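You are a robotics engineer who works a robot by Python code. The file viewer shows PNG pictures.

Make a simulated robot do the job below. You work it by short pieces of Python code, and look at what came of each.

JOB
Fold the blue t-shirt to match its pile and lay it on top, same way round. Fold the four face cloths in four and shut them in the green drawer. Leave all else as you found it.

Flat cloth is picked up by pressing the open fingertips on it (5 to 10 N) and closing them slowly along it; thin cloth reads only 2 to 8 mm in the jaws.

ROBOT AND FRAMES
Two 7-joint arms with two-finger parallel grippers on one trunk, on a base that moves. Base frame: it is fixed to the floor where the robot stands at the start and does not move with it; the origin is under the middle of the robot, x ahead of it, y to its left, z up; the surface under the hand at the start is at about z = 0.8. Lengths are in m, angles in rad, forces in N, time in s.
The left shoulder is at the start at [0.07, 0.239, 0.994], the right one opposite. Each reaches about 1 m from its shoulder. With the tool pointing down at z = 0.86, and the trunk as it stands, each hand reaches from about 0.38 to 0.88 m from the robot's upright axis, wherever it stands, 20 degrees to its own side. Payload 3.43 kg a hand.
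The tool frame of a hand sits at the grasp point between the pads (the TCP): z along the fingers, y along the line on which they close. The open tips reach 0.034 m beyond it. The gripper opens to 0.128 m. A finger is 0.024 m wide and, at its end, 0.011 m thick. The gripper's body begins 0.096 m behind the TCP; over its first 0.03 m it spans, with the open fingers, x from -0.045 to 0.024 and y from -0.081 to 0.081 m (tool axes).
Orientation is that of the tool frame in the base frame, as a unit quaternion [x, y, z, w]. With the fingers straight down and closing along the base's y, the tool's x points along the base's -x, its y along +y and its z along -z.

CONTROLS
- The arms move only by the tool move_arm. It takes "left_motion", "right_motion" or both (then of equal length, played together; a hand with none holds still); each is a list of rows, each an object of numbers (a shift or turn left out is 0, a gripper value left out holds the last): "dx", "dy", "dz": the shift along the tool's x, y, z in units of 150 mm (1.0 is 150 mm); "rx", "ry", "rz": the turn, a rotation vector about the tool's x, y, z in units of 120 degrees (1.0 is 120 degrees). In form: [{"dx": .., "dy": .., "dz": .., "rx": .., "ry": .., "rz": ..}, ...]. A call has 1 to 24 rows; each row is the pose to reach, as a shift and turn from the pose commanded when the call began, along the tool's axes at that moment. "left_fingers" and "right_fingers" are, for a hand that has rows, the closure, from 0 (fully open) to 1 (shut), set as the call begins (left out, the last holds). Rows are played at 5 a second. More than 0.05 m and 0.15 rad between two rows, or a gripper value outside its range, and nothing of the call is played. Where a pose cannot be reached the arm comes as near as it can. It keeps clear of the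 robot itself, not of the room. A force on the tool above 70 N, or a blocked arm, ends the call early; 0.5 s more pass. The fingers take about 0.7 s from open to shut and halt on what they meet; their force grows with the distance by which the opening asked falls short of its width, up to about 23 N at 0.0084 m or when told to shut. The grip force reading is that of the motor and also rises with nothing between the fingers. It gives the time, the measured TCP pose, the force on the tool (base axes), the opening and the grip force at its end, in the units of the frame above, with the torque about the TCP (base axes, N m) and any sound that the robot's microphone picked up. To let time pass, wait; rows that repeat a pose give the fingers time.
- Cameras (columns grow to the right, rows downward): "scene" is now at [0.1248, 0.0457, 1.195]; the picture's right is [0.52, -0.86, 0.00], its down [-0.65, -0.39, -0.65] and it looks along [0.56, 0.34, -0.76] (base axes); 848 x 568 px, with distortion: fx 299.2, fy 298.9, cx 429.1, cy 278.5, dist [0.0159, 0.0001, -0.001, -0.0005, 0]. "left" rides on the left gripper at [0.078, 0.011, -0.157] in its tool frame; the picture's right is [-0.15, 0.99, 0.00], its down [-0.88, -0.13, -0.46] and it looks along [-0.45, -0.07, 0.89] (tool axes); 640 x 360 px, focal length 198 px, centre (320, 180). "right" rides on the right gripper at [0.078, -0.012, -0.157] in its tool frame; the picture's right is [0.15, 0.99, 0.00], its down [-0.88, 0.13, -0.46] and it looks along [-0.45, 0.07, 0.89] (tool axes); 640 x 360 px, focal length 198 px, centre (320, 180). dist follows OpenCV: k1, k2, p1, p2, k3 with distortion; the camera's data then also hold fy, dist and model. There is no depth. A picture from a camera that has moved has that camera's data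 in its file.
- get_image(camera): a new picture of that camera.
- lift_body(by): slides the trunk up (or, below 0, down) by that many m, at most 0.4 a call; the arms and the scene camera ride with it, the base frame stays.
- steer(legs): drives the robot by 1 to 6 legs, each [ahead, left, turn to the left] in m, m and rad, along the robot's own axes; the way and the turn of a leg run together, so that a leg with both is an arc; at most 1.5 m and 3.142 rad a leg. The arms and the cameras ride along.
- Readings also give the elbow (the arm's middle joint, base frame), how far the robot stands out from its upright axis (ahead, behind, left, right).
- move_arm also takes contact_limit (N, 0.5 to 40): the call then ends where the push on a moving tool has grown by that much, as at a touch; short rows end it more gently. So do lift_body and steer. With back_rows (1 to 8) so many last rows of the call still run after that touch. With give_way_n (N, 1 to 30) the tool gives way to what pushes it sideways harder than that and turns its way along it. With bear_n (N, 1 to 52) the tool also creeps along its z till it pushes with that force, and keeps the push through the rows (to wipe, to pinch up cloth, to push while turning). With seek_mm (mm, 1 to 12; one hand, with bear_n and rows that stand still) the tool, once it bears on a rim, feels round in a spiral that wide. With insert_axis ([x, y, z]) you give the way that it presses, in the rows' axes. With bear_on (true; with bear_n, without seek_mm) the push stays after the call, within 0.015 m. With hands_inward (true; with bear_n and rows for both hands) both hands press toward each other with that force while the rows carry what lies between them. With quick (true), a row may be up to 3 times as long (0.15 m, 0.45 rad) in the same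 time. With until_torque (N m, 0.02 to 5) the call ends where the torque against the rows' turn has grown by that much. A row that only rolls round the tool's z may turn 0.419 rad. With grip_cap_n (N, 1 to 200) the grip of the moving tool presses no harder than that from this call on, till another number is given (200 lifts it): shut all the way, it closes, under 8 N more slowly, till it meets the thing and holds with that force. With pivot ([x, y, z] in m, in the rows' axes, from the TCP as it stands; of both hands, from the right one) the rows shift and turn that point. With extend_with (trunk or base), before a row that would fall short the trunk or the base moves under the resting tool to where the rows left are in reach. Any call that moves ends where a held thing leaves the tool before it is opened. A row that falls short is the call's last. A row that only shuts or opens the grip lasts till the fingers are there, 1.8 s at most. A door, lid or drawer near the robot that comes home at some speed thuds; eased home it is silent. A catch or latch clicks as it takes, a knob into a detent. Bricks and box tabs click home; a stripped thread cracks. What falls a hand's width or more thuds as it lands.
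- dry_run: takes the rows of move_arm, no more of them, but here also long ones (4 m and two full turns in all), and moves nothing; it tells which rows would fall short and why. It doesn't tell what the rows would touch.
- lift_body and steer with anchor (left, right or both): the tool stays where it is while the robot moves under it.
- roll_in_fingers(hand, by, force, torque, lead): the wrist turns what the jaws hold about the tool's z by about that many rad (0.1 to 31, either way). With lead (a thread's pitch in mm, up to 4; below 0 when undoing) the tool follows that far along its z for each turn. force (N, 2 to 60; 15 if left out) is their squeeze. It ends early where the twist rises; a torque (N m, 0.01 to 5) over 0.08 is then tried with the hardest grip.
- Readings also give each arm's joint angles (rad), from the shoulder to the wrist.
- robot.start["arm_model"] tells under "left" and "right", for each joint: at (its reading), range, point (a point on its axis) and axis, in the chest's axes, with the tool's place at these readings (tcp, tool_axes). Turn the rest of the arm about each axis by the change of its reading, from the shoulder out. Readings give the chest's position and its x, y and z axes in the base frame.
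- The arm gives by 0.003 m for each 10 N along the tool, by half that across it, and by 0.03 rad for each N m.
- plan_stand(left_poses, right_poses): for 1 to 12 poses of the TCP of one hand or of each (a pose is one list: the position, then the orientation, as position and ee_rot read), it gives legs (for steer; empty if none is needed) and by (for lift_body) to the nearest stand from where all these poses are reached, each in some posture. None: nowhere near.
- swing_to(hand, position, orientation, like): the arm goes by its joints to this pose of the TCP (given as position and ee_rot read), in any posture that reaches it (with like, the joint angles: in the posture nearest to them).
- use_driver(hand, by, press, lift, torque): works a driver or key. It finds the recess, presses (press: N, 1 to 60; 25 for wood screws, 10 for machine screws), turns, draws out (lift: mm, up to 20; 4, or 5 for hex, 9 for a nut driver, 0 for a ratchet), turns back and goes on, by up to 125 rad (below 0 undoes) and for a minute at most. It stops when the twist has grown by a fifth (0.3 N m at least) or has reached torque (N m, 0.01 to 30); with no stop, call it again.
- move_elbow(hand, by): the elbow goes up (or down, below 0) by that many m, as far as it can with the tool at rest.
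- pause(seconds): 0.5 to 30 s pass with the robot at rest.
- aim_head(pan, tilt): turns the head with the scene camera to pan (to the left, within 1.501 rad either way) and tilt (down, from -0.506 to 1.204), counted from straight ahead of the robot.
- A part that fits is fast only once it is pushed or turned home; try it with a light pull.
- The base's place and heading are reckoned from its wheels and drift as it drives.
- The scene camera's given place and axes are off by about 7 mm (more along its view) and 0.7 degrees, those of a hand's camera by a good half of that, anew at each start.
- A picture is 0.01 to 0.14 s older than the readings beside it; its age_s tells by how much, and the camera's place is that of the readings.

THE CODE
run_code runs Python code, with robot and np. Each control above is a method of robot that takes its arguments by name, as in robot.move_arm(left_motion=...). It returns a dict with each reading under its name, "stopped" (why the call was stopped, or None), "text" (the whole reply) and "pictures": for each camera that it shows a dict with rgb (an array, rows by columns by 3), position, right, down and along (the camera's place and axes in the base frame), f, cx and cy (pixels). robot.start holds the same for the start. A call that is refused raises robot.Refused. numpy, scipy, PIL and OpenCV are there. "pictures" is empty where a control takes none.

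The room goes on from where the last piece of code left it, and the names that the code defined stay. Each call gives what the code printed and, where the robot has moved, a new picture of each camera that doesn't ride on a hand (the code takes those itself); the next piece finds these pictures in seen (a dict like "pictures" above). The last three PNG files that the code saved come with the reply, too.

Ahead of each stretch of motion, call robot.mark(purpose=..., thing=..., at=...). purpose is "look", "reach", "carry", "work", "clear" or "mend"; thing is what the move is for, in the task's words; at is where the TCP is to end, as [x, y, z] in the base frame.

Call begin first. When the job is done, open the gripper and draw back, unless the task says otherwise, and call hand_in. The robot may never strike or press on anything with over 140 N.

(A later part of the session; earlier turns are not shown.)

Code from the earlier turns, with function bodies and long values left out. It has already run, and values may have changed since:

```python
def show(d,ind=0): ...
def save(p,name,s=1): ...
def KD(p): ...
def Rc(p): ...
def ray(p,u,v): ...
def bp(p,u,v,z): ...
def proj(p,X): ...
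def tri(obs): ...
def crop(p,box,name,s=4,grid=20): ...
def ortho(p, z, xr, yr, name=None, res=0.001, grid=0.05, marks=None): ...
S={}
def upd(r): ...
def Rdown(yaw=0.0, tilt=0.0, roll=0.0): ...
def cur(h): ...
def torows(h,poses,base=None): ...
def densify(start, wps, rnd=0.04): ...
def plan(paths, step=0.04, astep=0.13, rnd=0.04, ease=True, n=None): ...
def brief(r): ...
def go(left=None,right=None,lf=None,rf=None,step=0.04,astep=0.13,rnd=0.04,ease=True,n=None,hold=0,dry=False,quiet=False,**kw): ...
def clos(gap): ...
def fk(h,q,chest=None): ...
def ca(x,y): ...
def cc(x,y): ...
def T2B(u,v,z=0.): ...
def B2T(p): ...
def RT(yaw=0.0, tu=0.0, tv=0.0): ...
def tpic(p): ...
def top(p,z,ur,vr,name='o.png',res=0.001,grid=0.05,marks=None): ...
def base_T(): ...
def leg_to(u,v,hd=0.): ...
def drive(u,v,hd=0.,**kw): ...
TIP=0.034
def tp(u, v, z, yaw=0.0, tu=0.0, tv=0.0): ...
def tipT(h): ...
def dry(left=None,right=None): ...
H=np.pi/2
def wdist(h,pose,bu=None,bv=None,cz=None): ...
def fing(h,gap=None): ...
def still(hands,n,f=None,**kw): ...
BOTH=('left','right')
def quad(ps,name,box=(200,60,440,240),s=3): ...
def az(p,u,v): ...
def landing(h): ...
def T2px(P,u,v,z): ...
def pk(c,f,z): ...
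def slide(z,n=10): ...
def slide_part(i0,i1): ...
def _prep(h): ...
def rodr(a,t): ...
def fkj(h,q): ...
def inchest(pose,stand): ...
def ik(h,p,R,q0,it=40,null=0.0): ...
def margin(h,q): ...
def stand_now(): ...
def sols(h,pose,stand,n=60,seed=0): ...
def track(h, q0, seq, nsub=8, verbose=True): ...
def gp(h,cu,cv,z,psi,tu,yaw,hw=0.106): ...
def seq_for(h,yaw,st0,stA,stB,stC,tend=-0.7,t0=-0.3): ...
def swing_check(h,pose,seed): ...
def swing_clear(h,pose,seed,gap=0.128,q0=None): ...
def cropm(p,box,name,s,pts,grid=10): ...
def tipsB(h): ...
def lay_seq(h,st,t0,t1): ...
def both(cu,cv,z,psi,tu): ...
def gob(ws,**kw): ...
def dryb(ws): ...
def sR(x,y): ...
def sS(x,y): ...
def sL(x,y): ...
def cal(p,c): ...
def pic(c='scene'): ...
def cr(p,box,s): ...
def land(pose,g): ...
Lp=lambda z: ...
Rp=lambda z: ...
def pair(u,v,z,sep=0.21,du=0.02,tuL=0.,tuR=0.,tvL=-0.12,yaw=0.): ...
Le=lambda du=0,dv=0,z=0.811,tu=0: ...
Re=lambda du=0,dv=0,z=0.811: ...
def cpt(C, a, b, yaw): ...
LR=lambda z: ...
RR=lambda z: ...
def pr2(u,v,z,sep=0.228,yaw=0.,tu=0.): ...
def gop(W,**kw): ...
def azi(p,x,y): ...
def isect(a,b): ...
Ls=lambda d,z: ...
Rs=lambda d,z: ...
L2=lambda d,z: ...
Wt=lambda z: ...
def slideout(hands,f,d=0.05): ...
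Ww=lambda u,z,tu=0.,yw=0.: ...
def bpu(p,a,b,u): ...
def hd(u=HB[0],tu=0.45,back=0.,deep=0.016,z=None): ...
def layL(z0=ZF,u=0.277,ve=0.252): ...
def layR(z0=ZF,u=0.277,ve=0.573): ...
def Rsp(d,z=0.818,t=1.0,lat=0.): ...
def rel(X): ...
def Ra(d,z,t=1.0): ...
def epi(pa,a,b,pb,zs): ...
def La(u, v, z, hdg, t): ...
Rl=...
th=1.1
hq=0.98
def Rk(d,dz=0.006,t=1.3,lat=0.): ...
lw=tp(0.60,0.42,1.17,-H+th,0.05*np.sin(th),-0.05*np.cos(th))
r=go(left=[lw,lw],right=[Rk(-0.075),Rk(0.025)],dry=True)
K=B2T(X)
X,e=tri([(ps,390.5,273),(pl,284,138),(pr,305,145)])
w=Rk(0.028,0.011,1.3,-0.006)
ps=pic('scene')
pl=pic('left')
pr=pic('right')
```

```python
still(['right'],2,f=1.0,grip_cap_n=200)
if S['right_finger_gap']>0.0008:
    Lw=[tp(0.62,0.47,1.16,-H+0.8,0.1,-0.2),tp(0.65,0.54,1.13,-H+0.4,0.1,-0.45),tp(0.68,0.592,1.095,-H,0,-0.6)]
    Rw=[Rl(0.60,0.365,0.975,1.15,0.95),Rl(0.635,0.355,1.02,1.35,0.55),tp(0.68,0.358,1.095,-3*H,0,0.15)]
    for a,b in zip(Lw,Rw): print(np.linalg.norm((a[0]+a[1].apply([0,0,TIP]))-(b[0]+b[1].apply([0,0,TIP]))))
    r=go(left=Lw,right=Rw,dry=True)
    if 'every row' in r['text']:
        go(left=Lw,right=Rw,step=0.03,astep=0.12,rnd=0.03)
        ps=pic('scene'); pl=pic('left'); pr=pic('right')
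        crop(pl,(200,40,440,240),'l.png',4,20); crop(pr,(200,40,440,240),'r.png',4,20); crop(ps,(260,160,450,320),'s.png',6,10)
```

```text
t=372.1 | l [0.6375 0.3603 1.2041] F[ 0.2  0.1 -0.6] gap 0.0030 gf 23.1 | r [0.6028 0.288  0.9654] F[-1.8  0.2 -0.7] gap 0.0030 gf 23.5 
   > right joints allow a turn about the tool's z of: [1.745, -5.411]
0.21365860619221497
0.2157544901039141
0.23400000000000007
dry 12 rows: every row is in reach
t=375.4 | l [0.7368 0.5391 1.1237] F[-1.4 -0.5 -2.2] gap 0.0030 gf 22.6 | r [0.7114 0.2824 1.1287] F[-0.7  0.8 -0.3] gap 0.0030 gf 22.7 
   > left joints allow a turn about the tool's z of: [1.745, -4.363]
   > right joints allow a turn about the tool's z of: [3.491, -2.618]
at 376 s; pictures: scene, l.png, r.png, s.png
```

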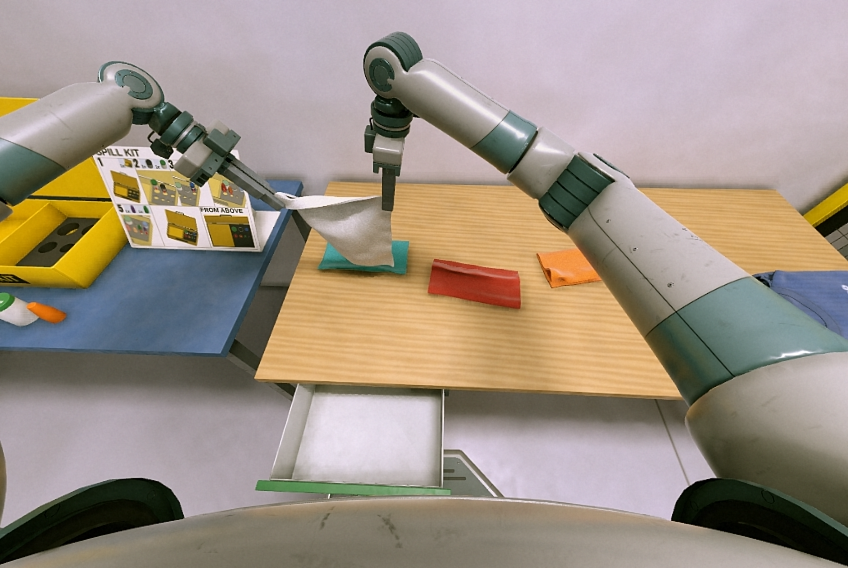

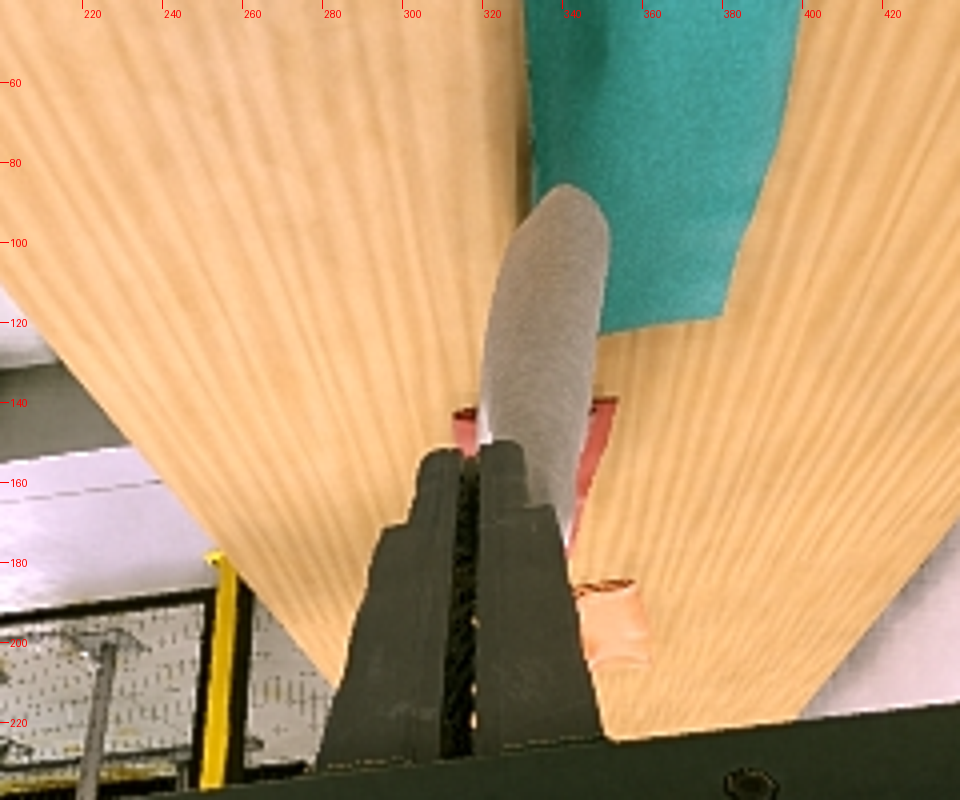

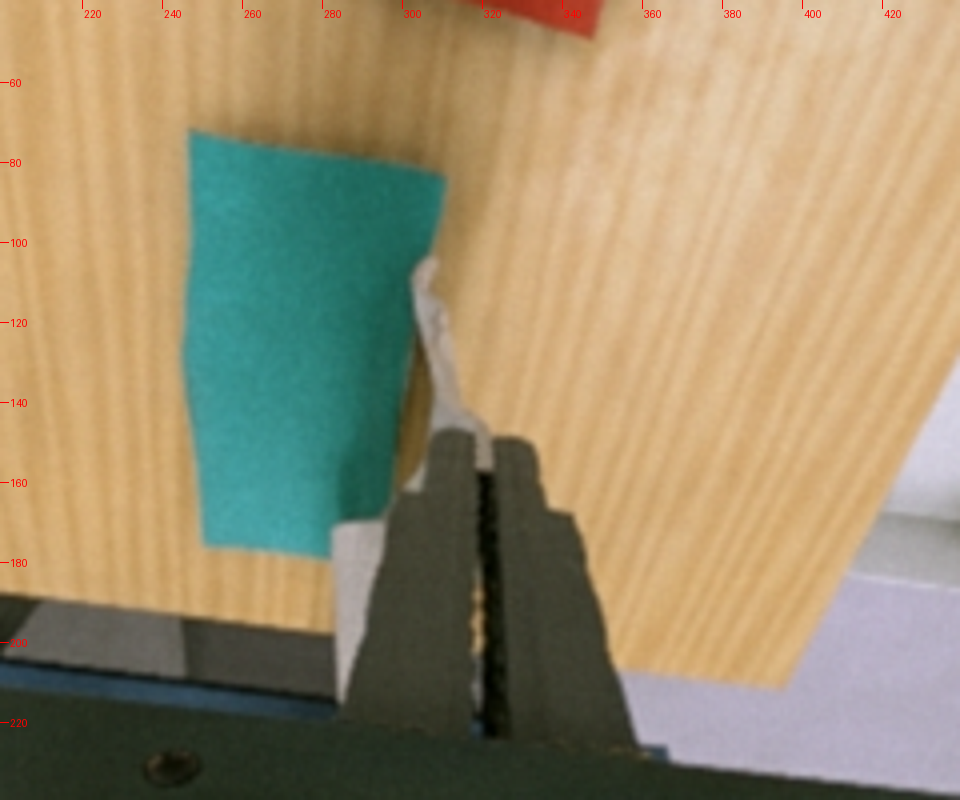

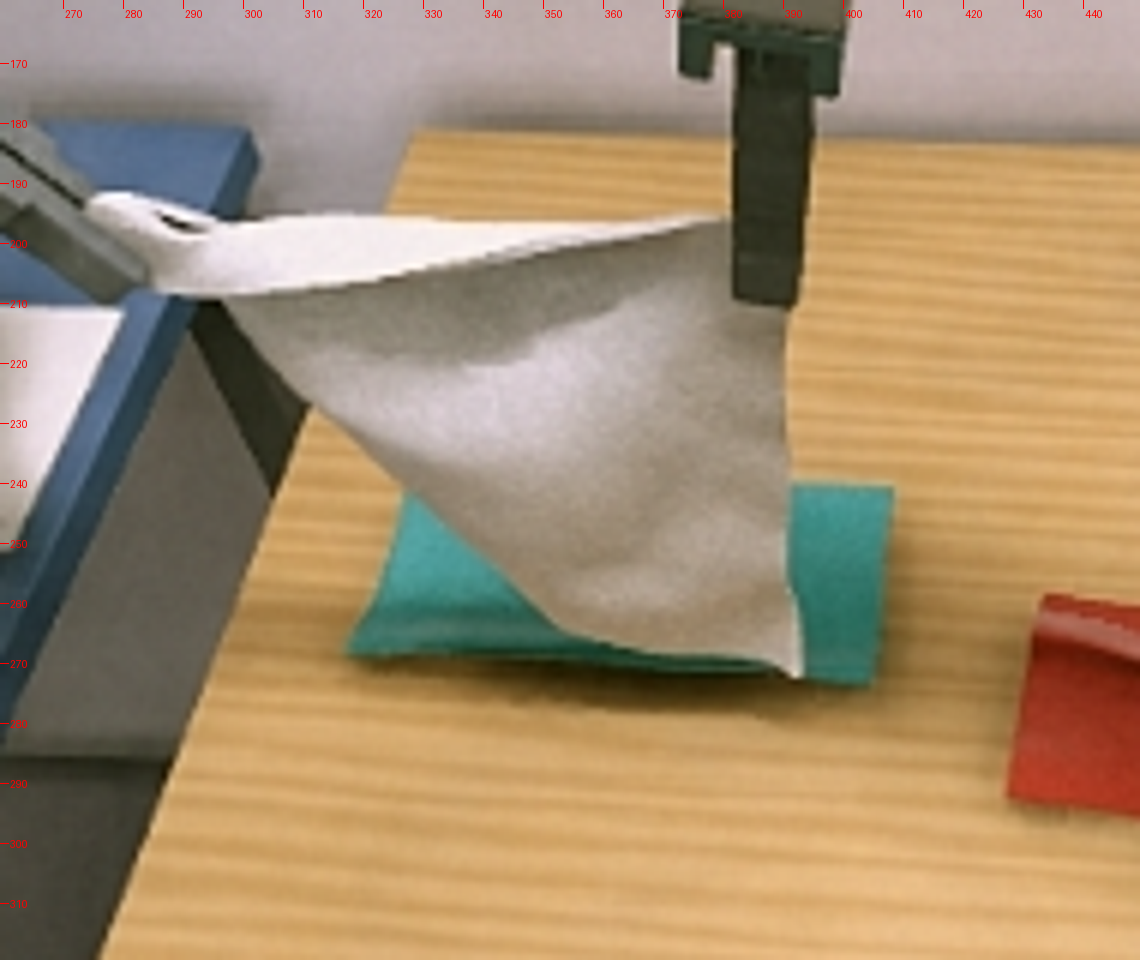

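```python
ps=pic('scene'); pl_=pic('left'); pr_=pic('right')
save(ps,'a.png',1.6); save(pl_,'b.png',2); save(pr_,'c.png',2)
print(tipT('left'),tipT('right'),S['left_finger_gap'],S['right_finger_gap'],S['left_finger_force'],S['right_finger_force'])
```

```text
[0.6794 0.5907 1.0957] [0.6797 0.3572 1.0951] 0.003 0.003 22.6 22.7
at 378 s; pictures: a.png, b.png, c.png
```

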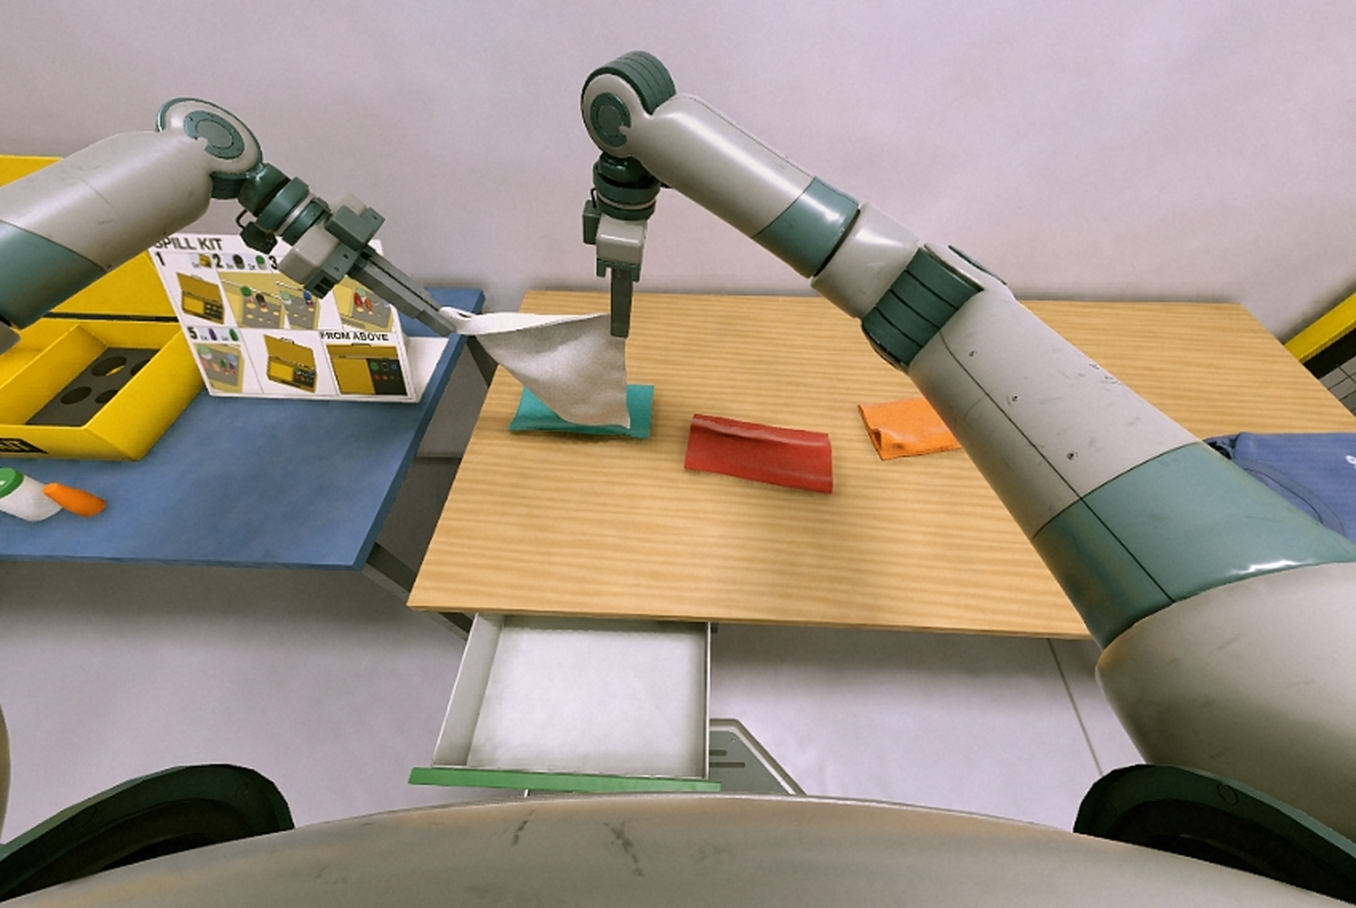

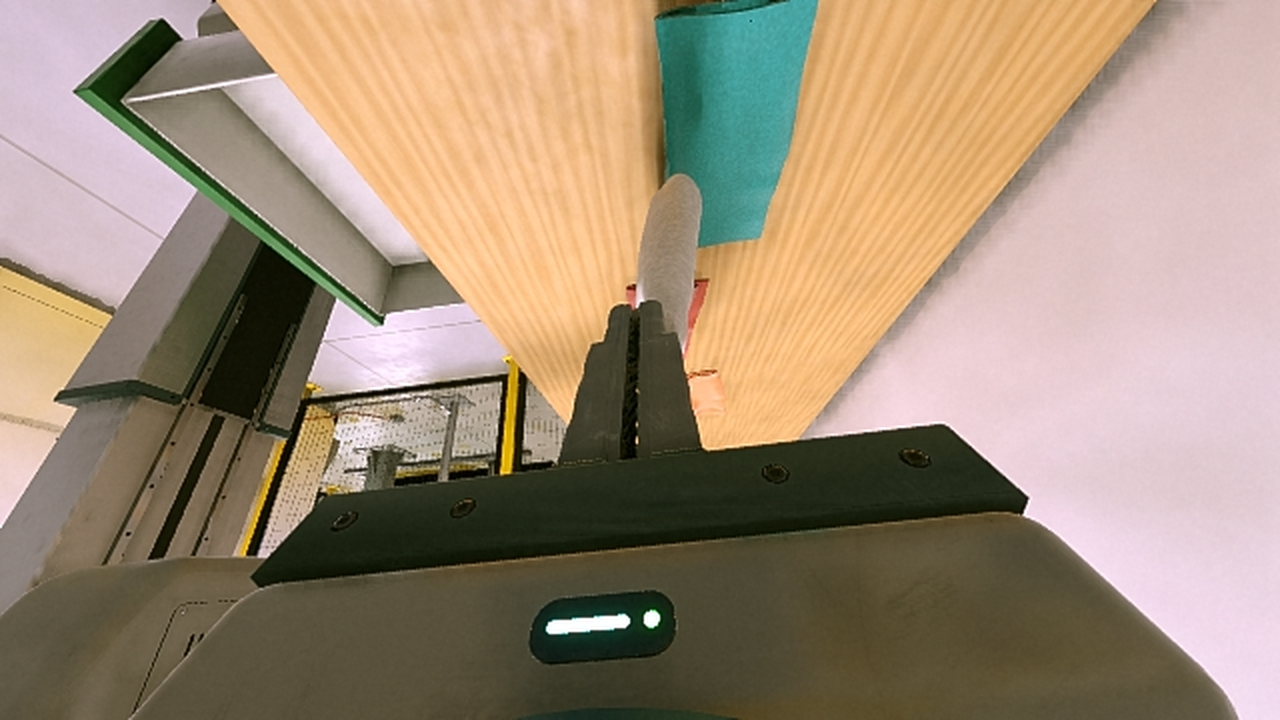

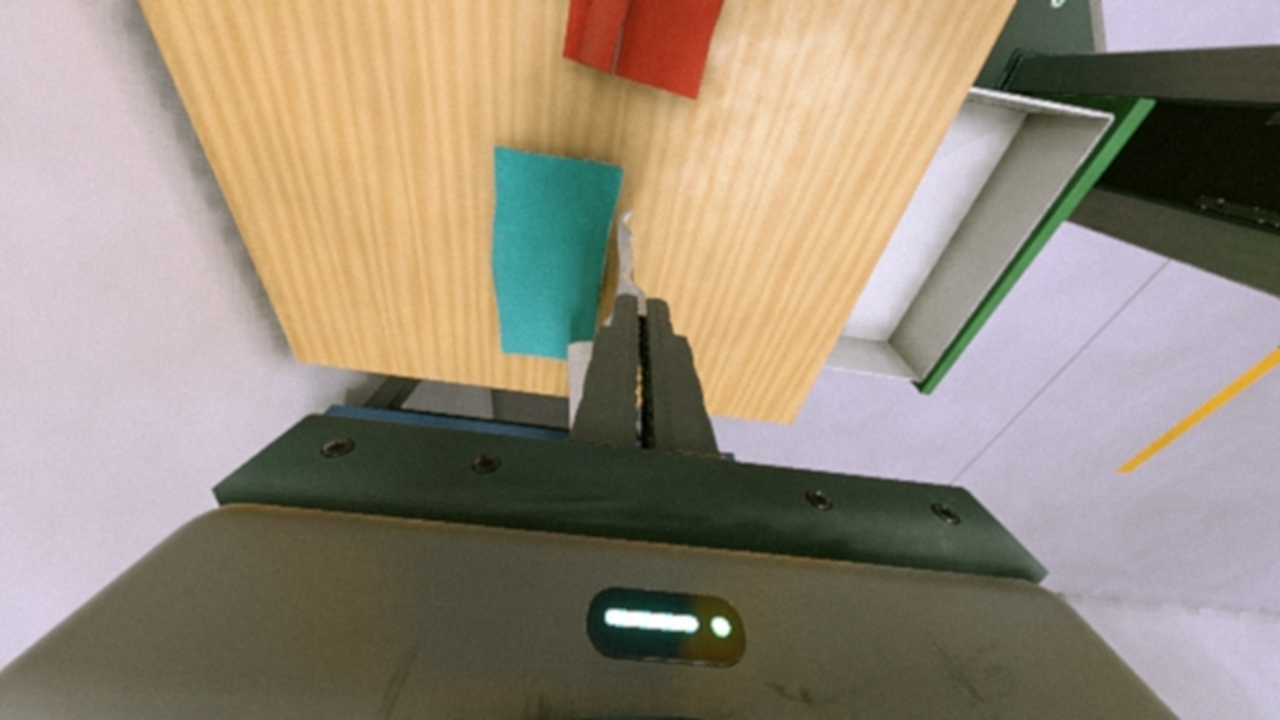

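```python
crop(ps,(255,170,425,290),'a.png',8,20); crop(pl_,(280,60,400,200),'b.png',7,20); crop(pr_,(260,80,380,230),'c.png',7,20)
```

```text
at 378 s; pictures: a.png, b.png, c.png
```

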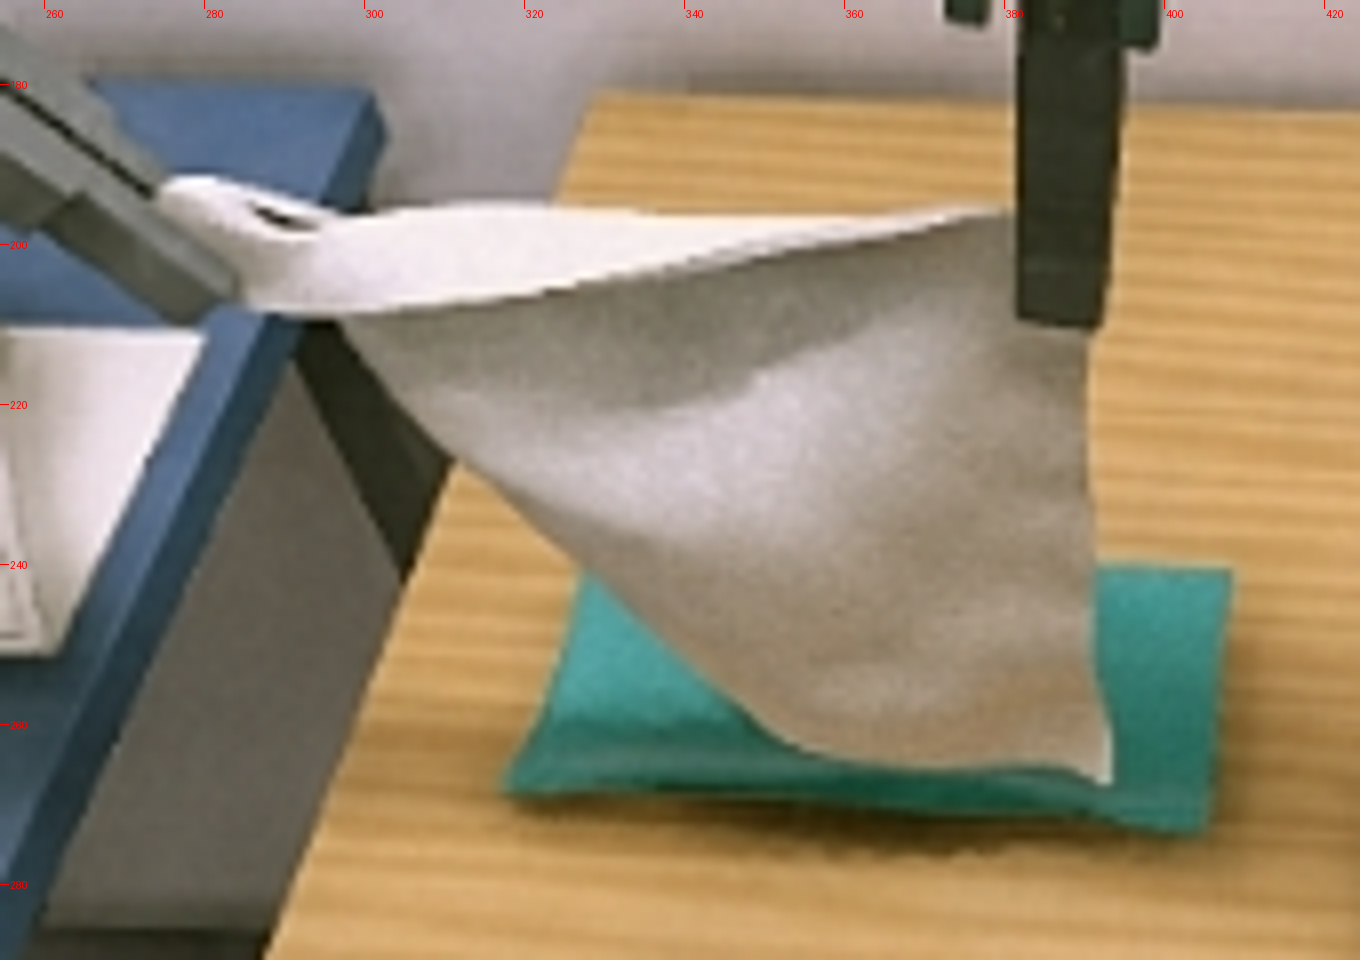

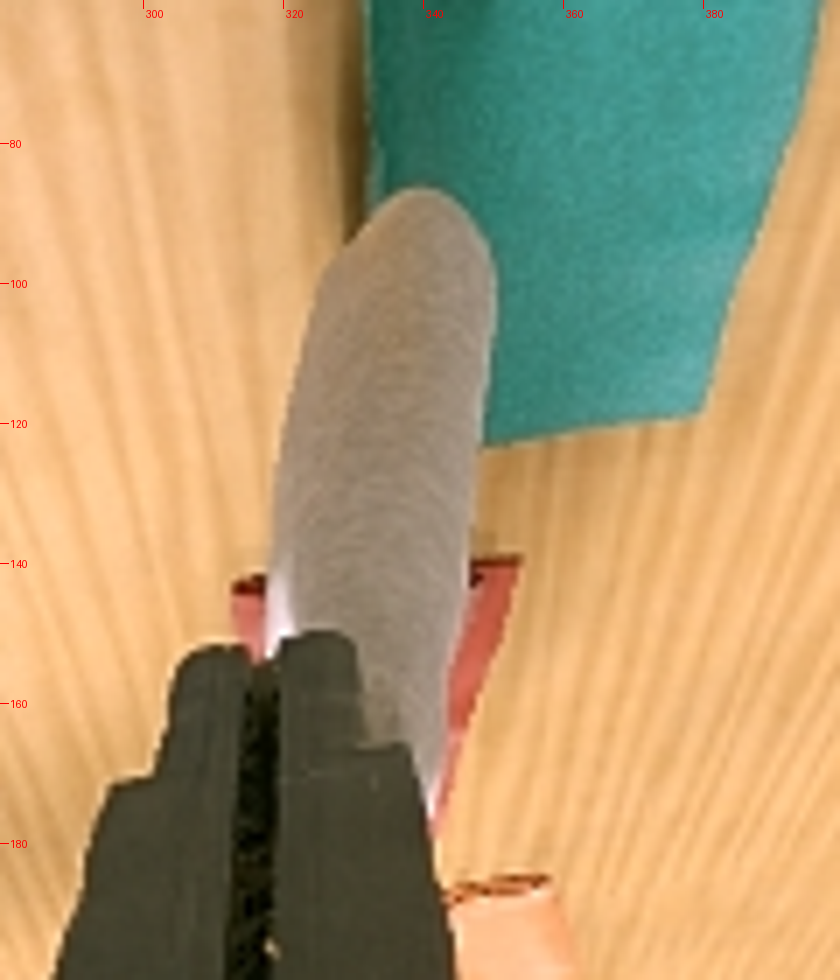

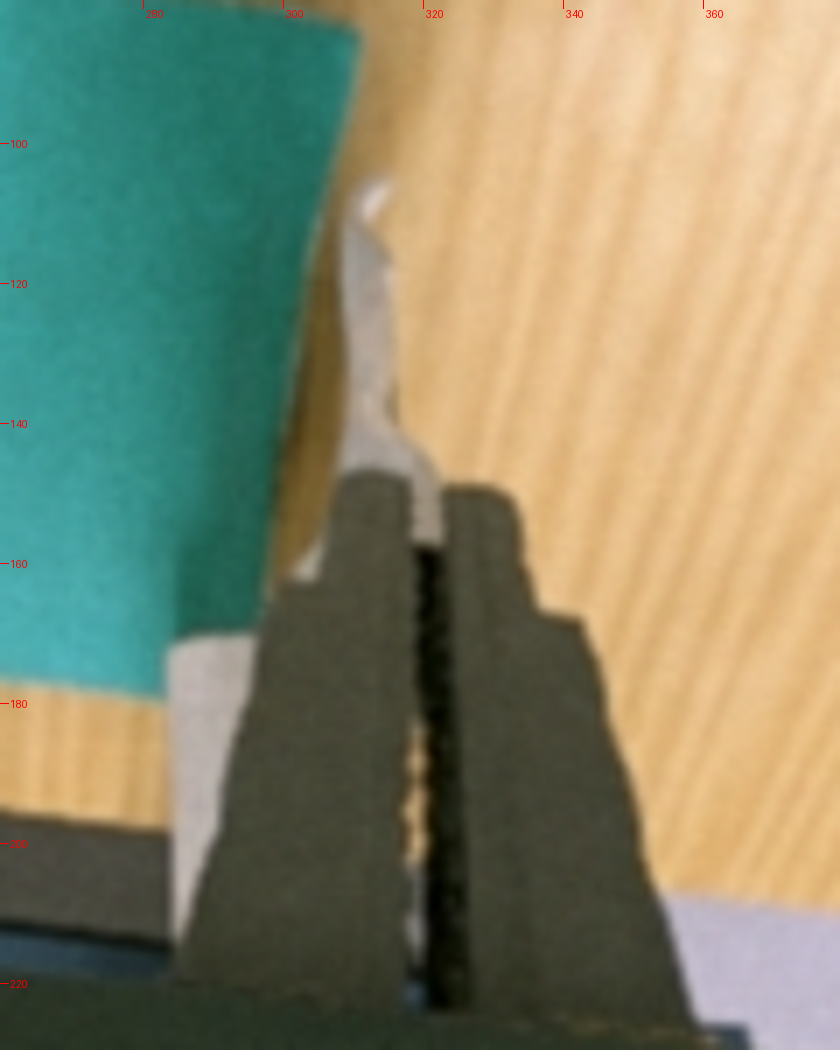

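```python
for yaw,tv in[(0.6,-0.9),(1.2,-1.0),(1.5,-1.2),(0,-0.9)]:
    go(left=[tp(0.62,0.585,1.11,-0.5,0,-0.75),tp(0.60,0.585,1.12,yaw,0,tv)],right=[tp(0.62,0.35,1.11,-3*H,0,0.15),tp(0.60,0.345,1.12,-3*H,0,0.15)],dry=True)
print(S['left_joint_angles'] if 'left_joint_angles' in S else [k for k in S])
```

```text
dry 18 rows: every row is in reach
dry 23 rows: every row is in reach
dry 25 rows: every row is in reach
dry 14 rows: every row is in reach
['stopped', 'time_s', 'left_position', 'left_ee_rot', 'left_ft_force', 'left_ft_torque', 'left_finger_gap', 'left_finger_force', 'left_joint angles', 'left_elbow', 'right_position', 'right_ee_rot', 'right_ft_force', 'right_ft_torque', 'right_finger_gap', 'right_finger_force', 'right_joint angles', 'right_elbow', 'trunk travel left (down, up)', 'robot x, y, heading', 'stands out', 'chest position', 'chest axes', 'head pan, tilt', "right joints allow a turn about the tool's z of", "left joints allow a turn about the tool's z of", 'stopped in row 9 (left hand)', 'left_mean force', 'right_mean force']
at 378 s; pictures: scene
```

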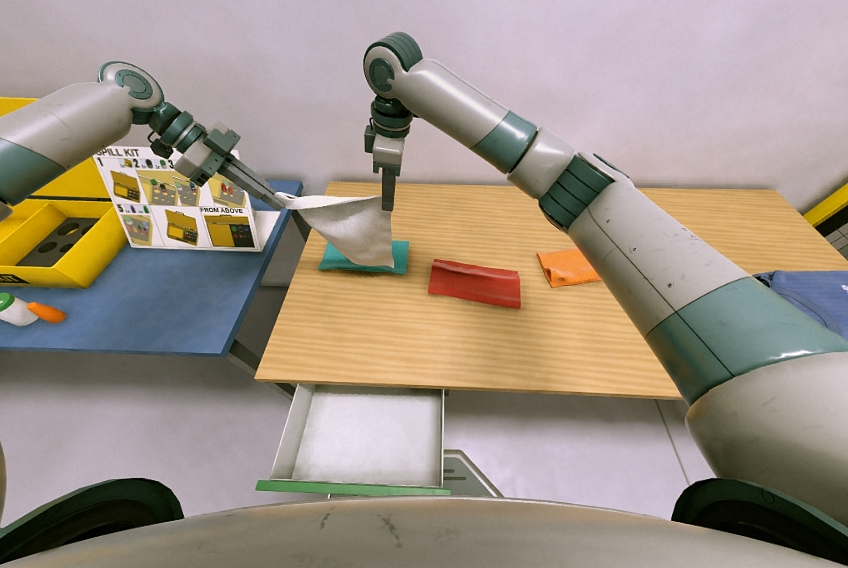

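```python
robot.mark(purpose="mend",thing="white face cloth",at=[float(x) for x in tp(0.65,0.585,1.11,1.0,0,-1.0)[0]])
go(left=[tp(0.665,0.588,1.105,-0.3,0,-0.8),tp(0.65,0.585,1.11,1.0,0,-1.0)],right=[tp(0.665,0.353,1.10,-3*H,0,0.15),tp(0.65,0.349,1.105,-3*H,0,0.15)])
ps=pic('scene'); pl_=pic('left'); pr_=pic('right')
crop(ps,(240,160,440,310),'a.png',6,20); save(pl_,'b.png',2); save(pr_,'c.png',2)
```

```text
t=383.1 | l [0.7093 0.5438 1.1272] F[-3.5 -8.4 -2.3] gap 0.0033 gf 22.7 | r [0.6811 0.2809 1.1382] F[ 0.9  7.7 -1.3] gap 0.0030 gf 22.8 
   > left joints allow a turn about the tool's z of: [4.189, -2.094]
   > right joints allow a turn about the tool's z of: [3.316, -2.618]
at 384 s; pictures: scene, a.png, b.png, c.png
```

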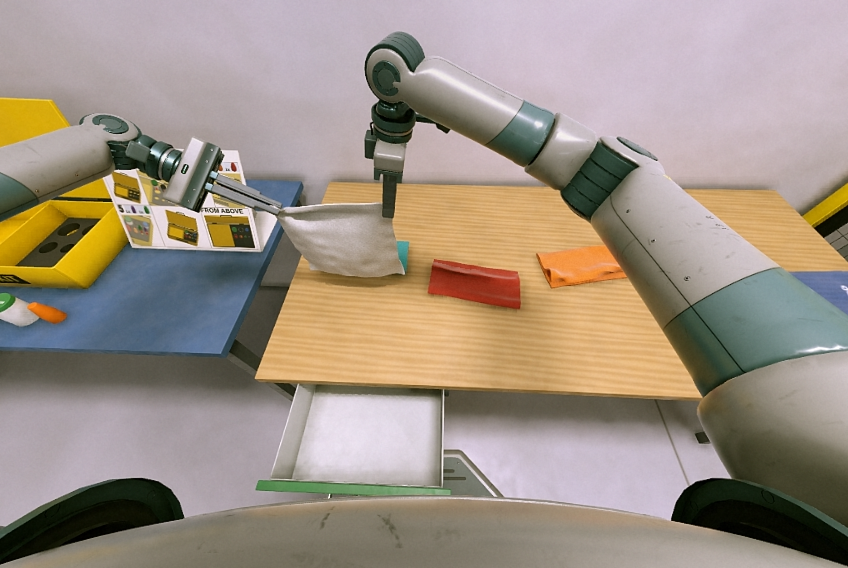

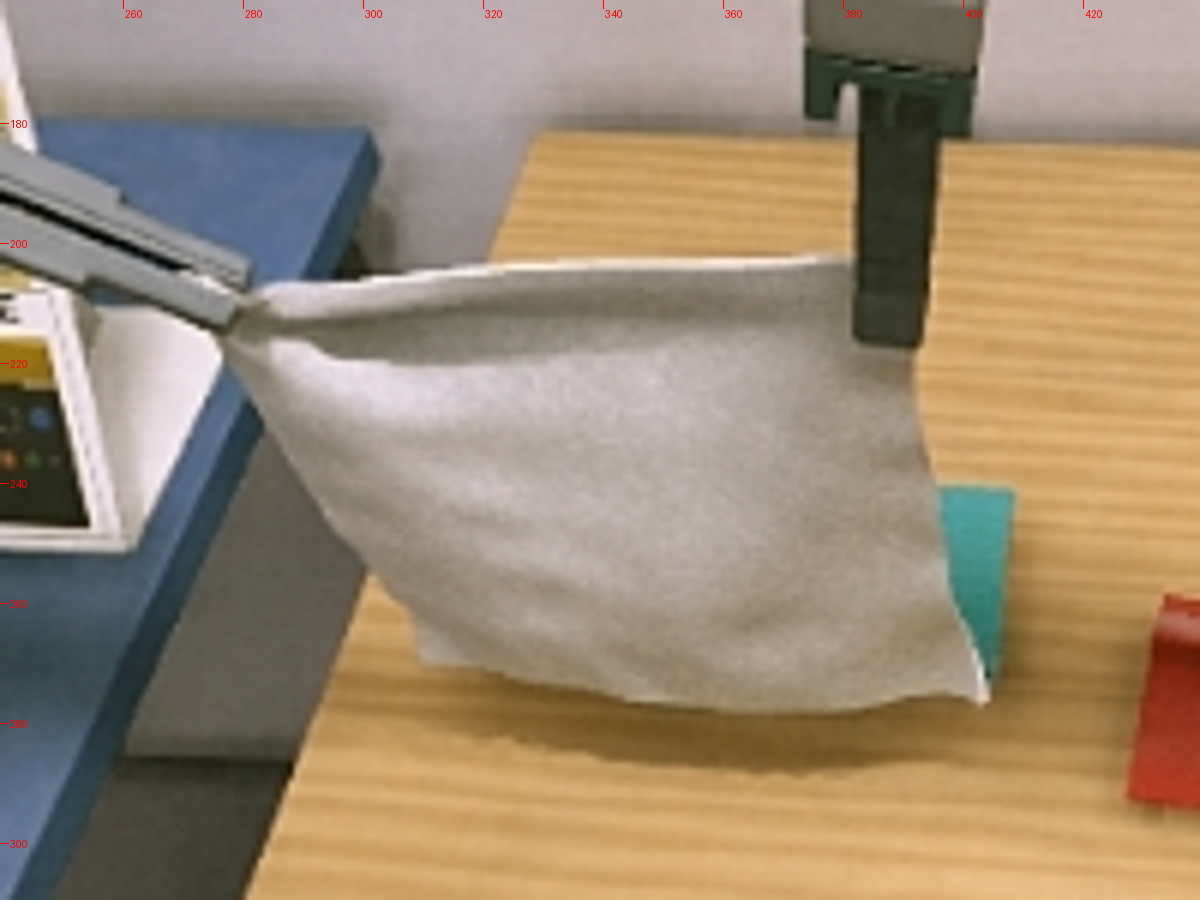

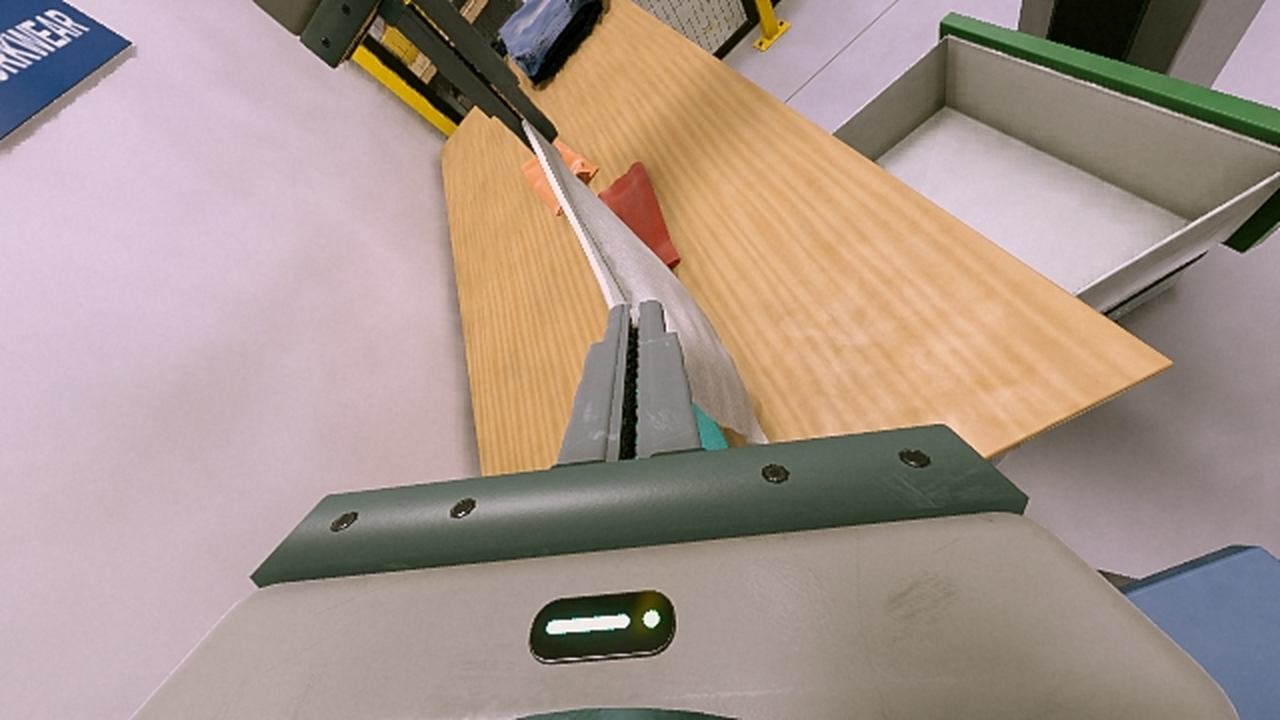

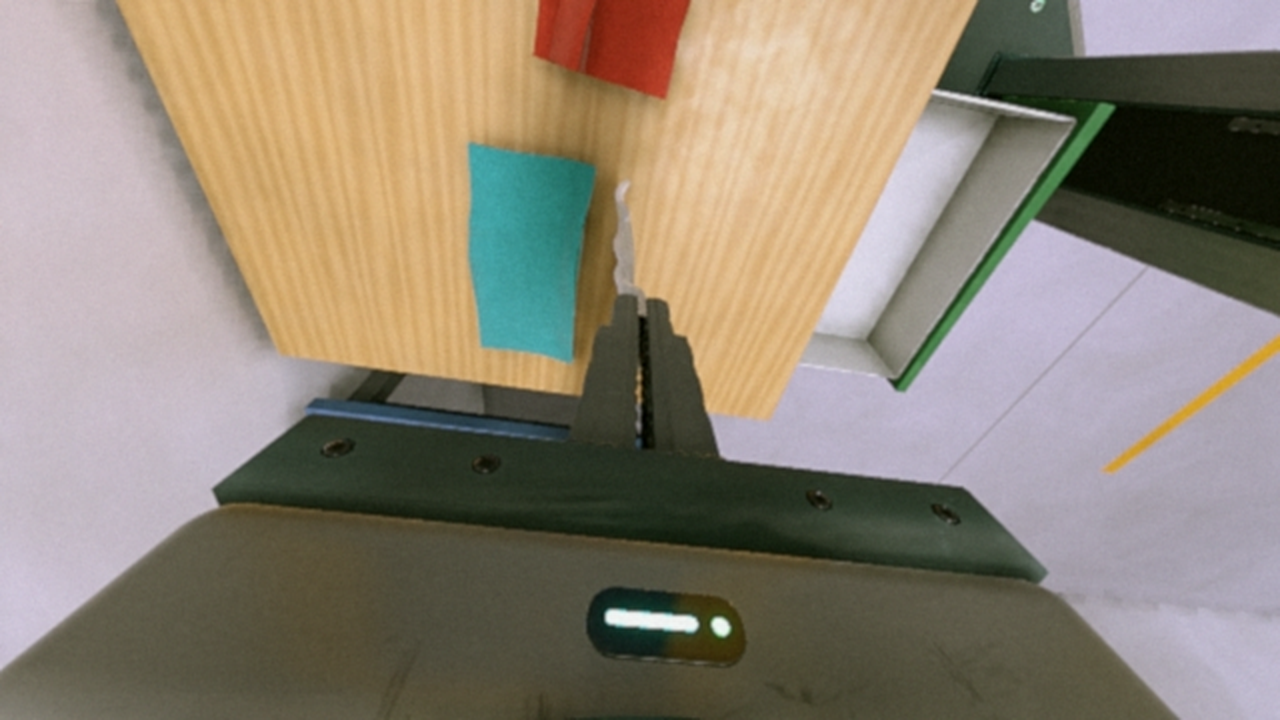

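```python
WL=[tp(0.672,0.568,1.062,1.0,0.0,-1.0),tp(0.635,0.564,1.015,0.9,0.1,-0.97),tp(0.53,0.563,0.912,0.7,0.28,-0.88),tp(0.418,0.563,0.822,0.5,0.43,-0.79)]
WR=[tp(0.672,0.337,1.052,-3*H,0.0,0.12),tp(0.637,0.333,1.007,-3*H,0.12,0.08),tp(0.535,0.332,0.908,-3*H,0.45,0.03),tp(0.426,0.332,0.822,-3*H,0.8,0.0)]
r=go(left=WL,right=WR,dry=True)
```

```text
dry 12 rows: every row is in reach
at 384 s; pictures: scene
```

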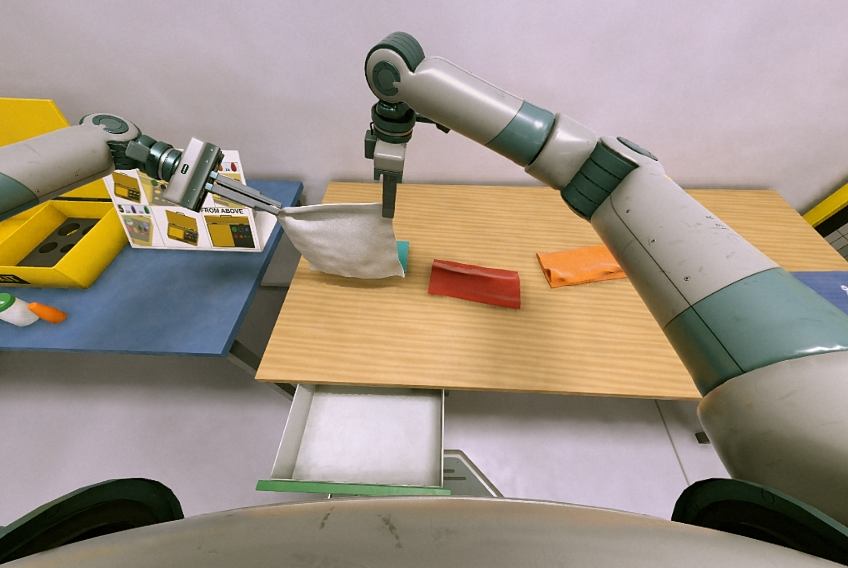

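```python
print(B2T(S['left_elbow']))
robot.mark(purpose="mend",thing="white face cloth",at=[float(x) for x in WR[-1][0]])
go(left=WL,right=WR,step=0.028)
print(B2T(S['left_elbow']))
ps=pic('scene'); pl_=pic('left'); pr_=pic('right')
top(ps,0.805,(0.33,0.90),(0.15,0.75),'a.png',0.0007); save(pl_,'b.png',2); save(pr_,'c.png',2)
```

```text
[0.3167 0.8499 1.312 ]
t=387.8 | l [0.4611 0.545  0.8433] F[-2.1 -7.6 -1.8] gap 0.0033 gf 22.7 | r [0.4335 0.2876 0.8464] F[ 1.2  8.  -2.5] gap 0.0030 gf 23.2 
   > left joints allow a turn about the tool's z of: [3.316, -3.491]
   > right joints allow a turn about the tool's z of: [3.665, -2.094]
[0.131  0.8976 1.235 ]
at 388 s; pictures: scene, a.png, b.png, c.png
```

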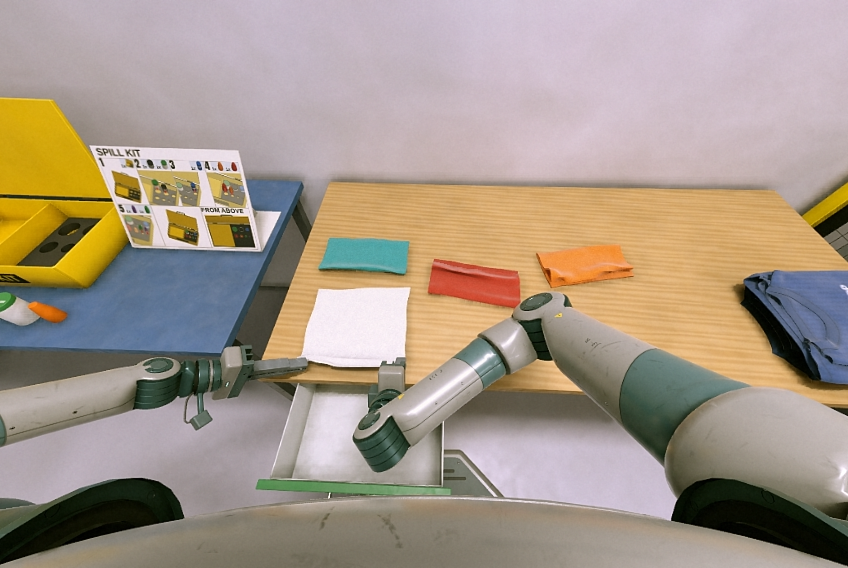

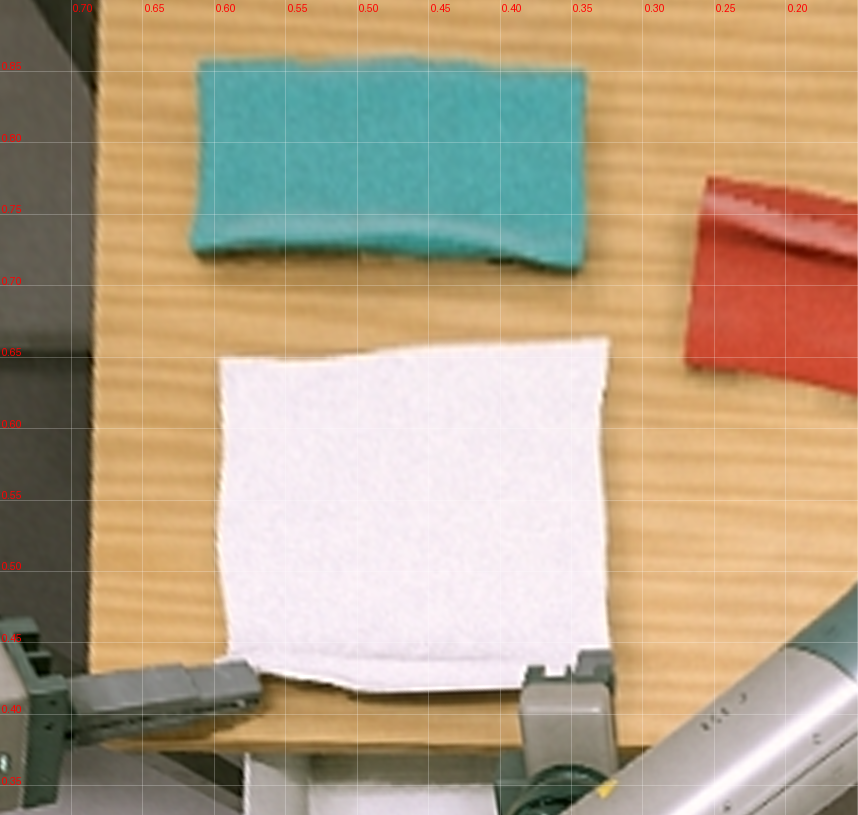

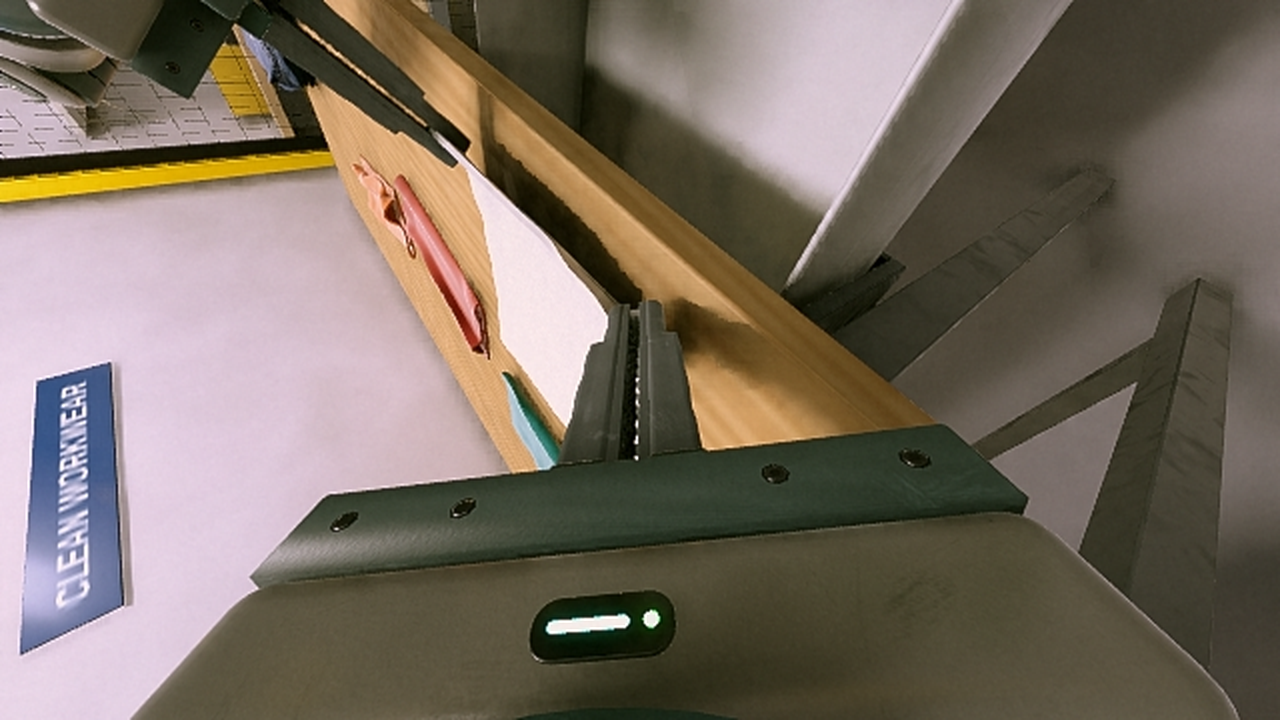

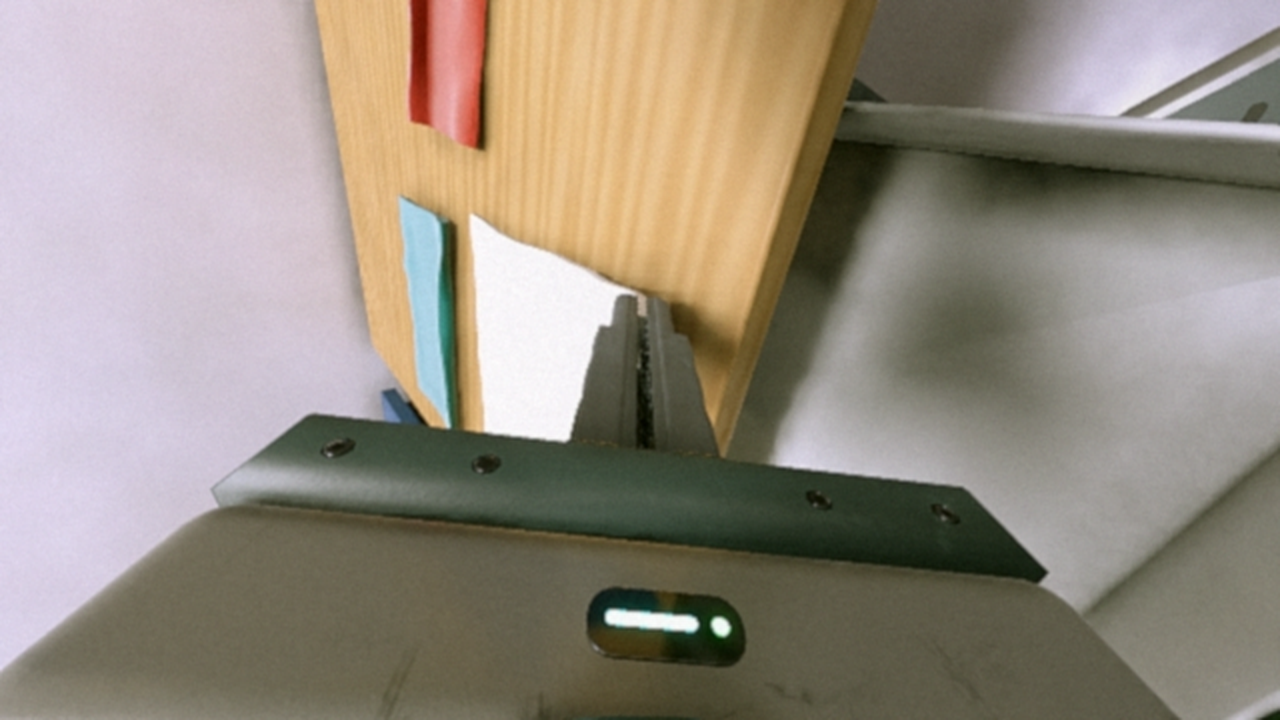

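```python
robot.mark(purpose="clear",thing="white face cloth",at=[float(x) for x in tp(0.39,0.332,0.86,-3*H,0.8,0)[0]])
slideout(BOTH,clos(0.02),0.055)
ps=pic('scene'); pl_=pic('left'); pr_=pic('right')
top(ps,0.803,(0.33,0.90),(0.15,0.75),'a.png',0.0007); save(pl_,'b.png',2); save(pr_,'c.png',2)
```

```text
t=391.0 | l [0.4454 0.587  0.8778] F[-1.  -0.7 -4.3] gap 0.0201 gf 0.0 | r [0.394  0.2892 0.884 ] F[ 0.1  0.6 -1.8] gap 0.0201 gf 0.0 
   > left joints allow a turn about the tool's z of: [3.316, -3.491]
   > right joints allow a turn about the tool's z of: [1.92, -0.524]
at 391 s; pictures: scene, a.png, b.png, c.png
```

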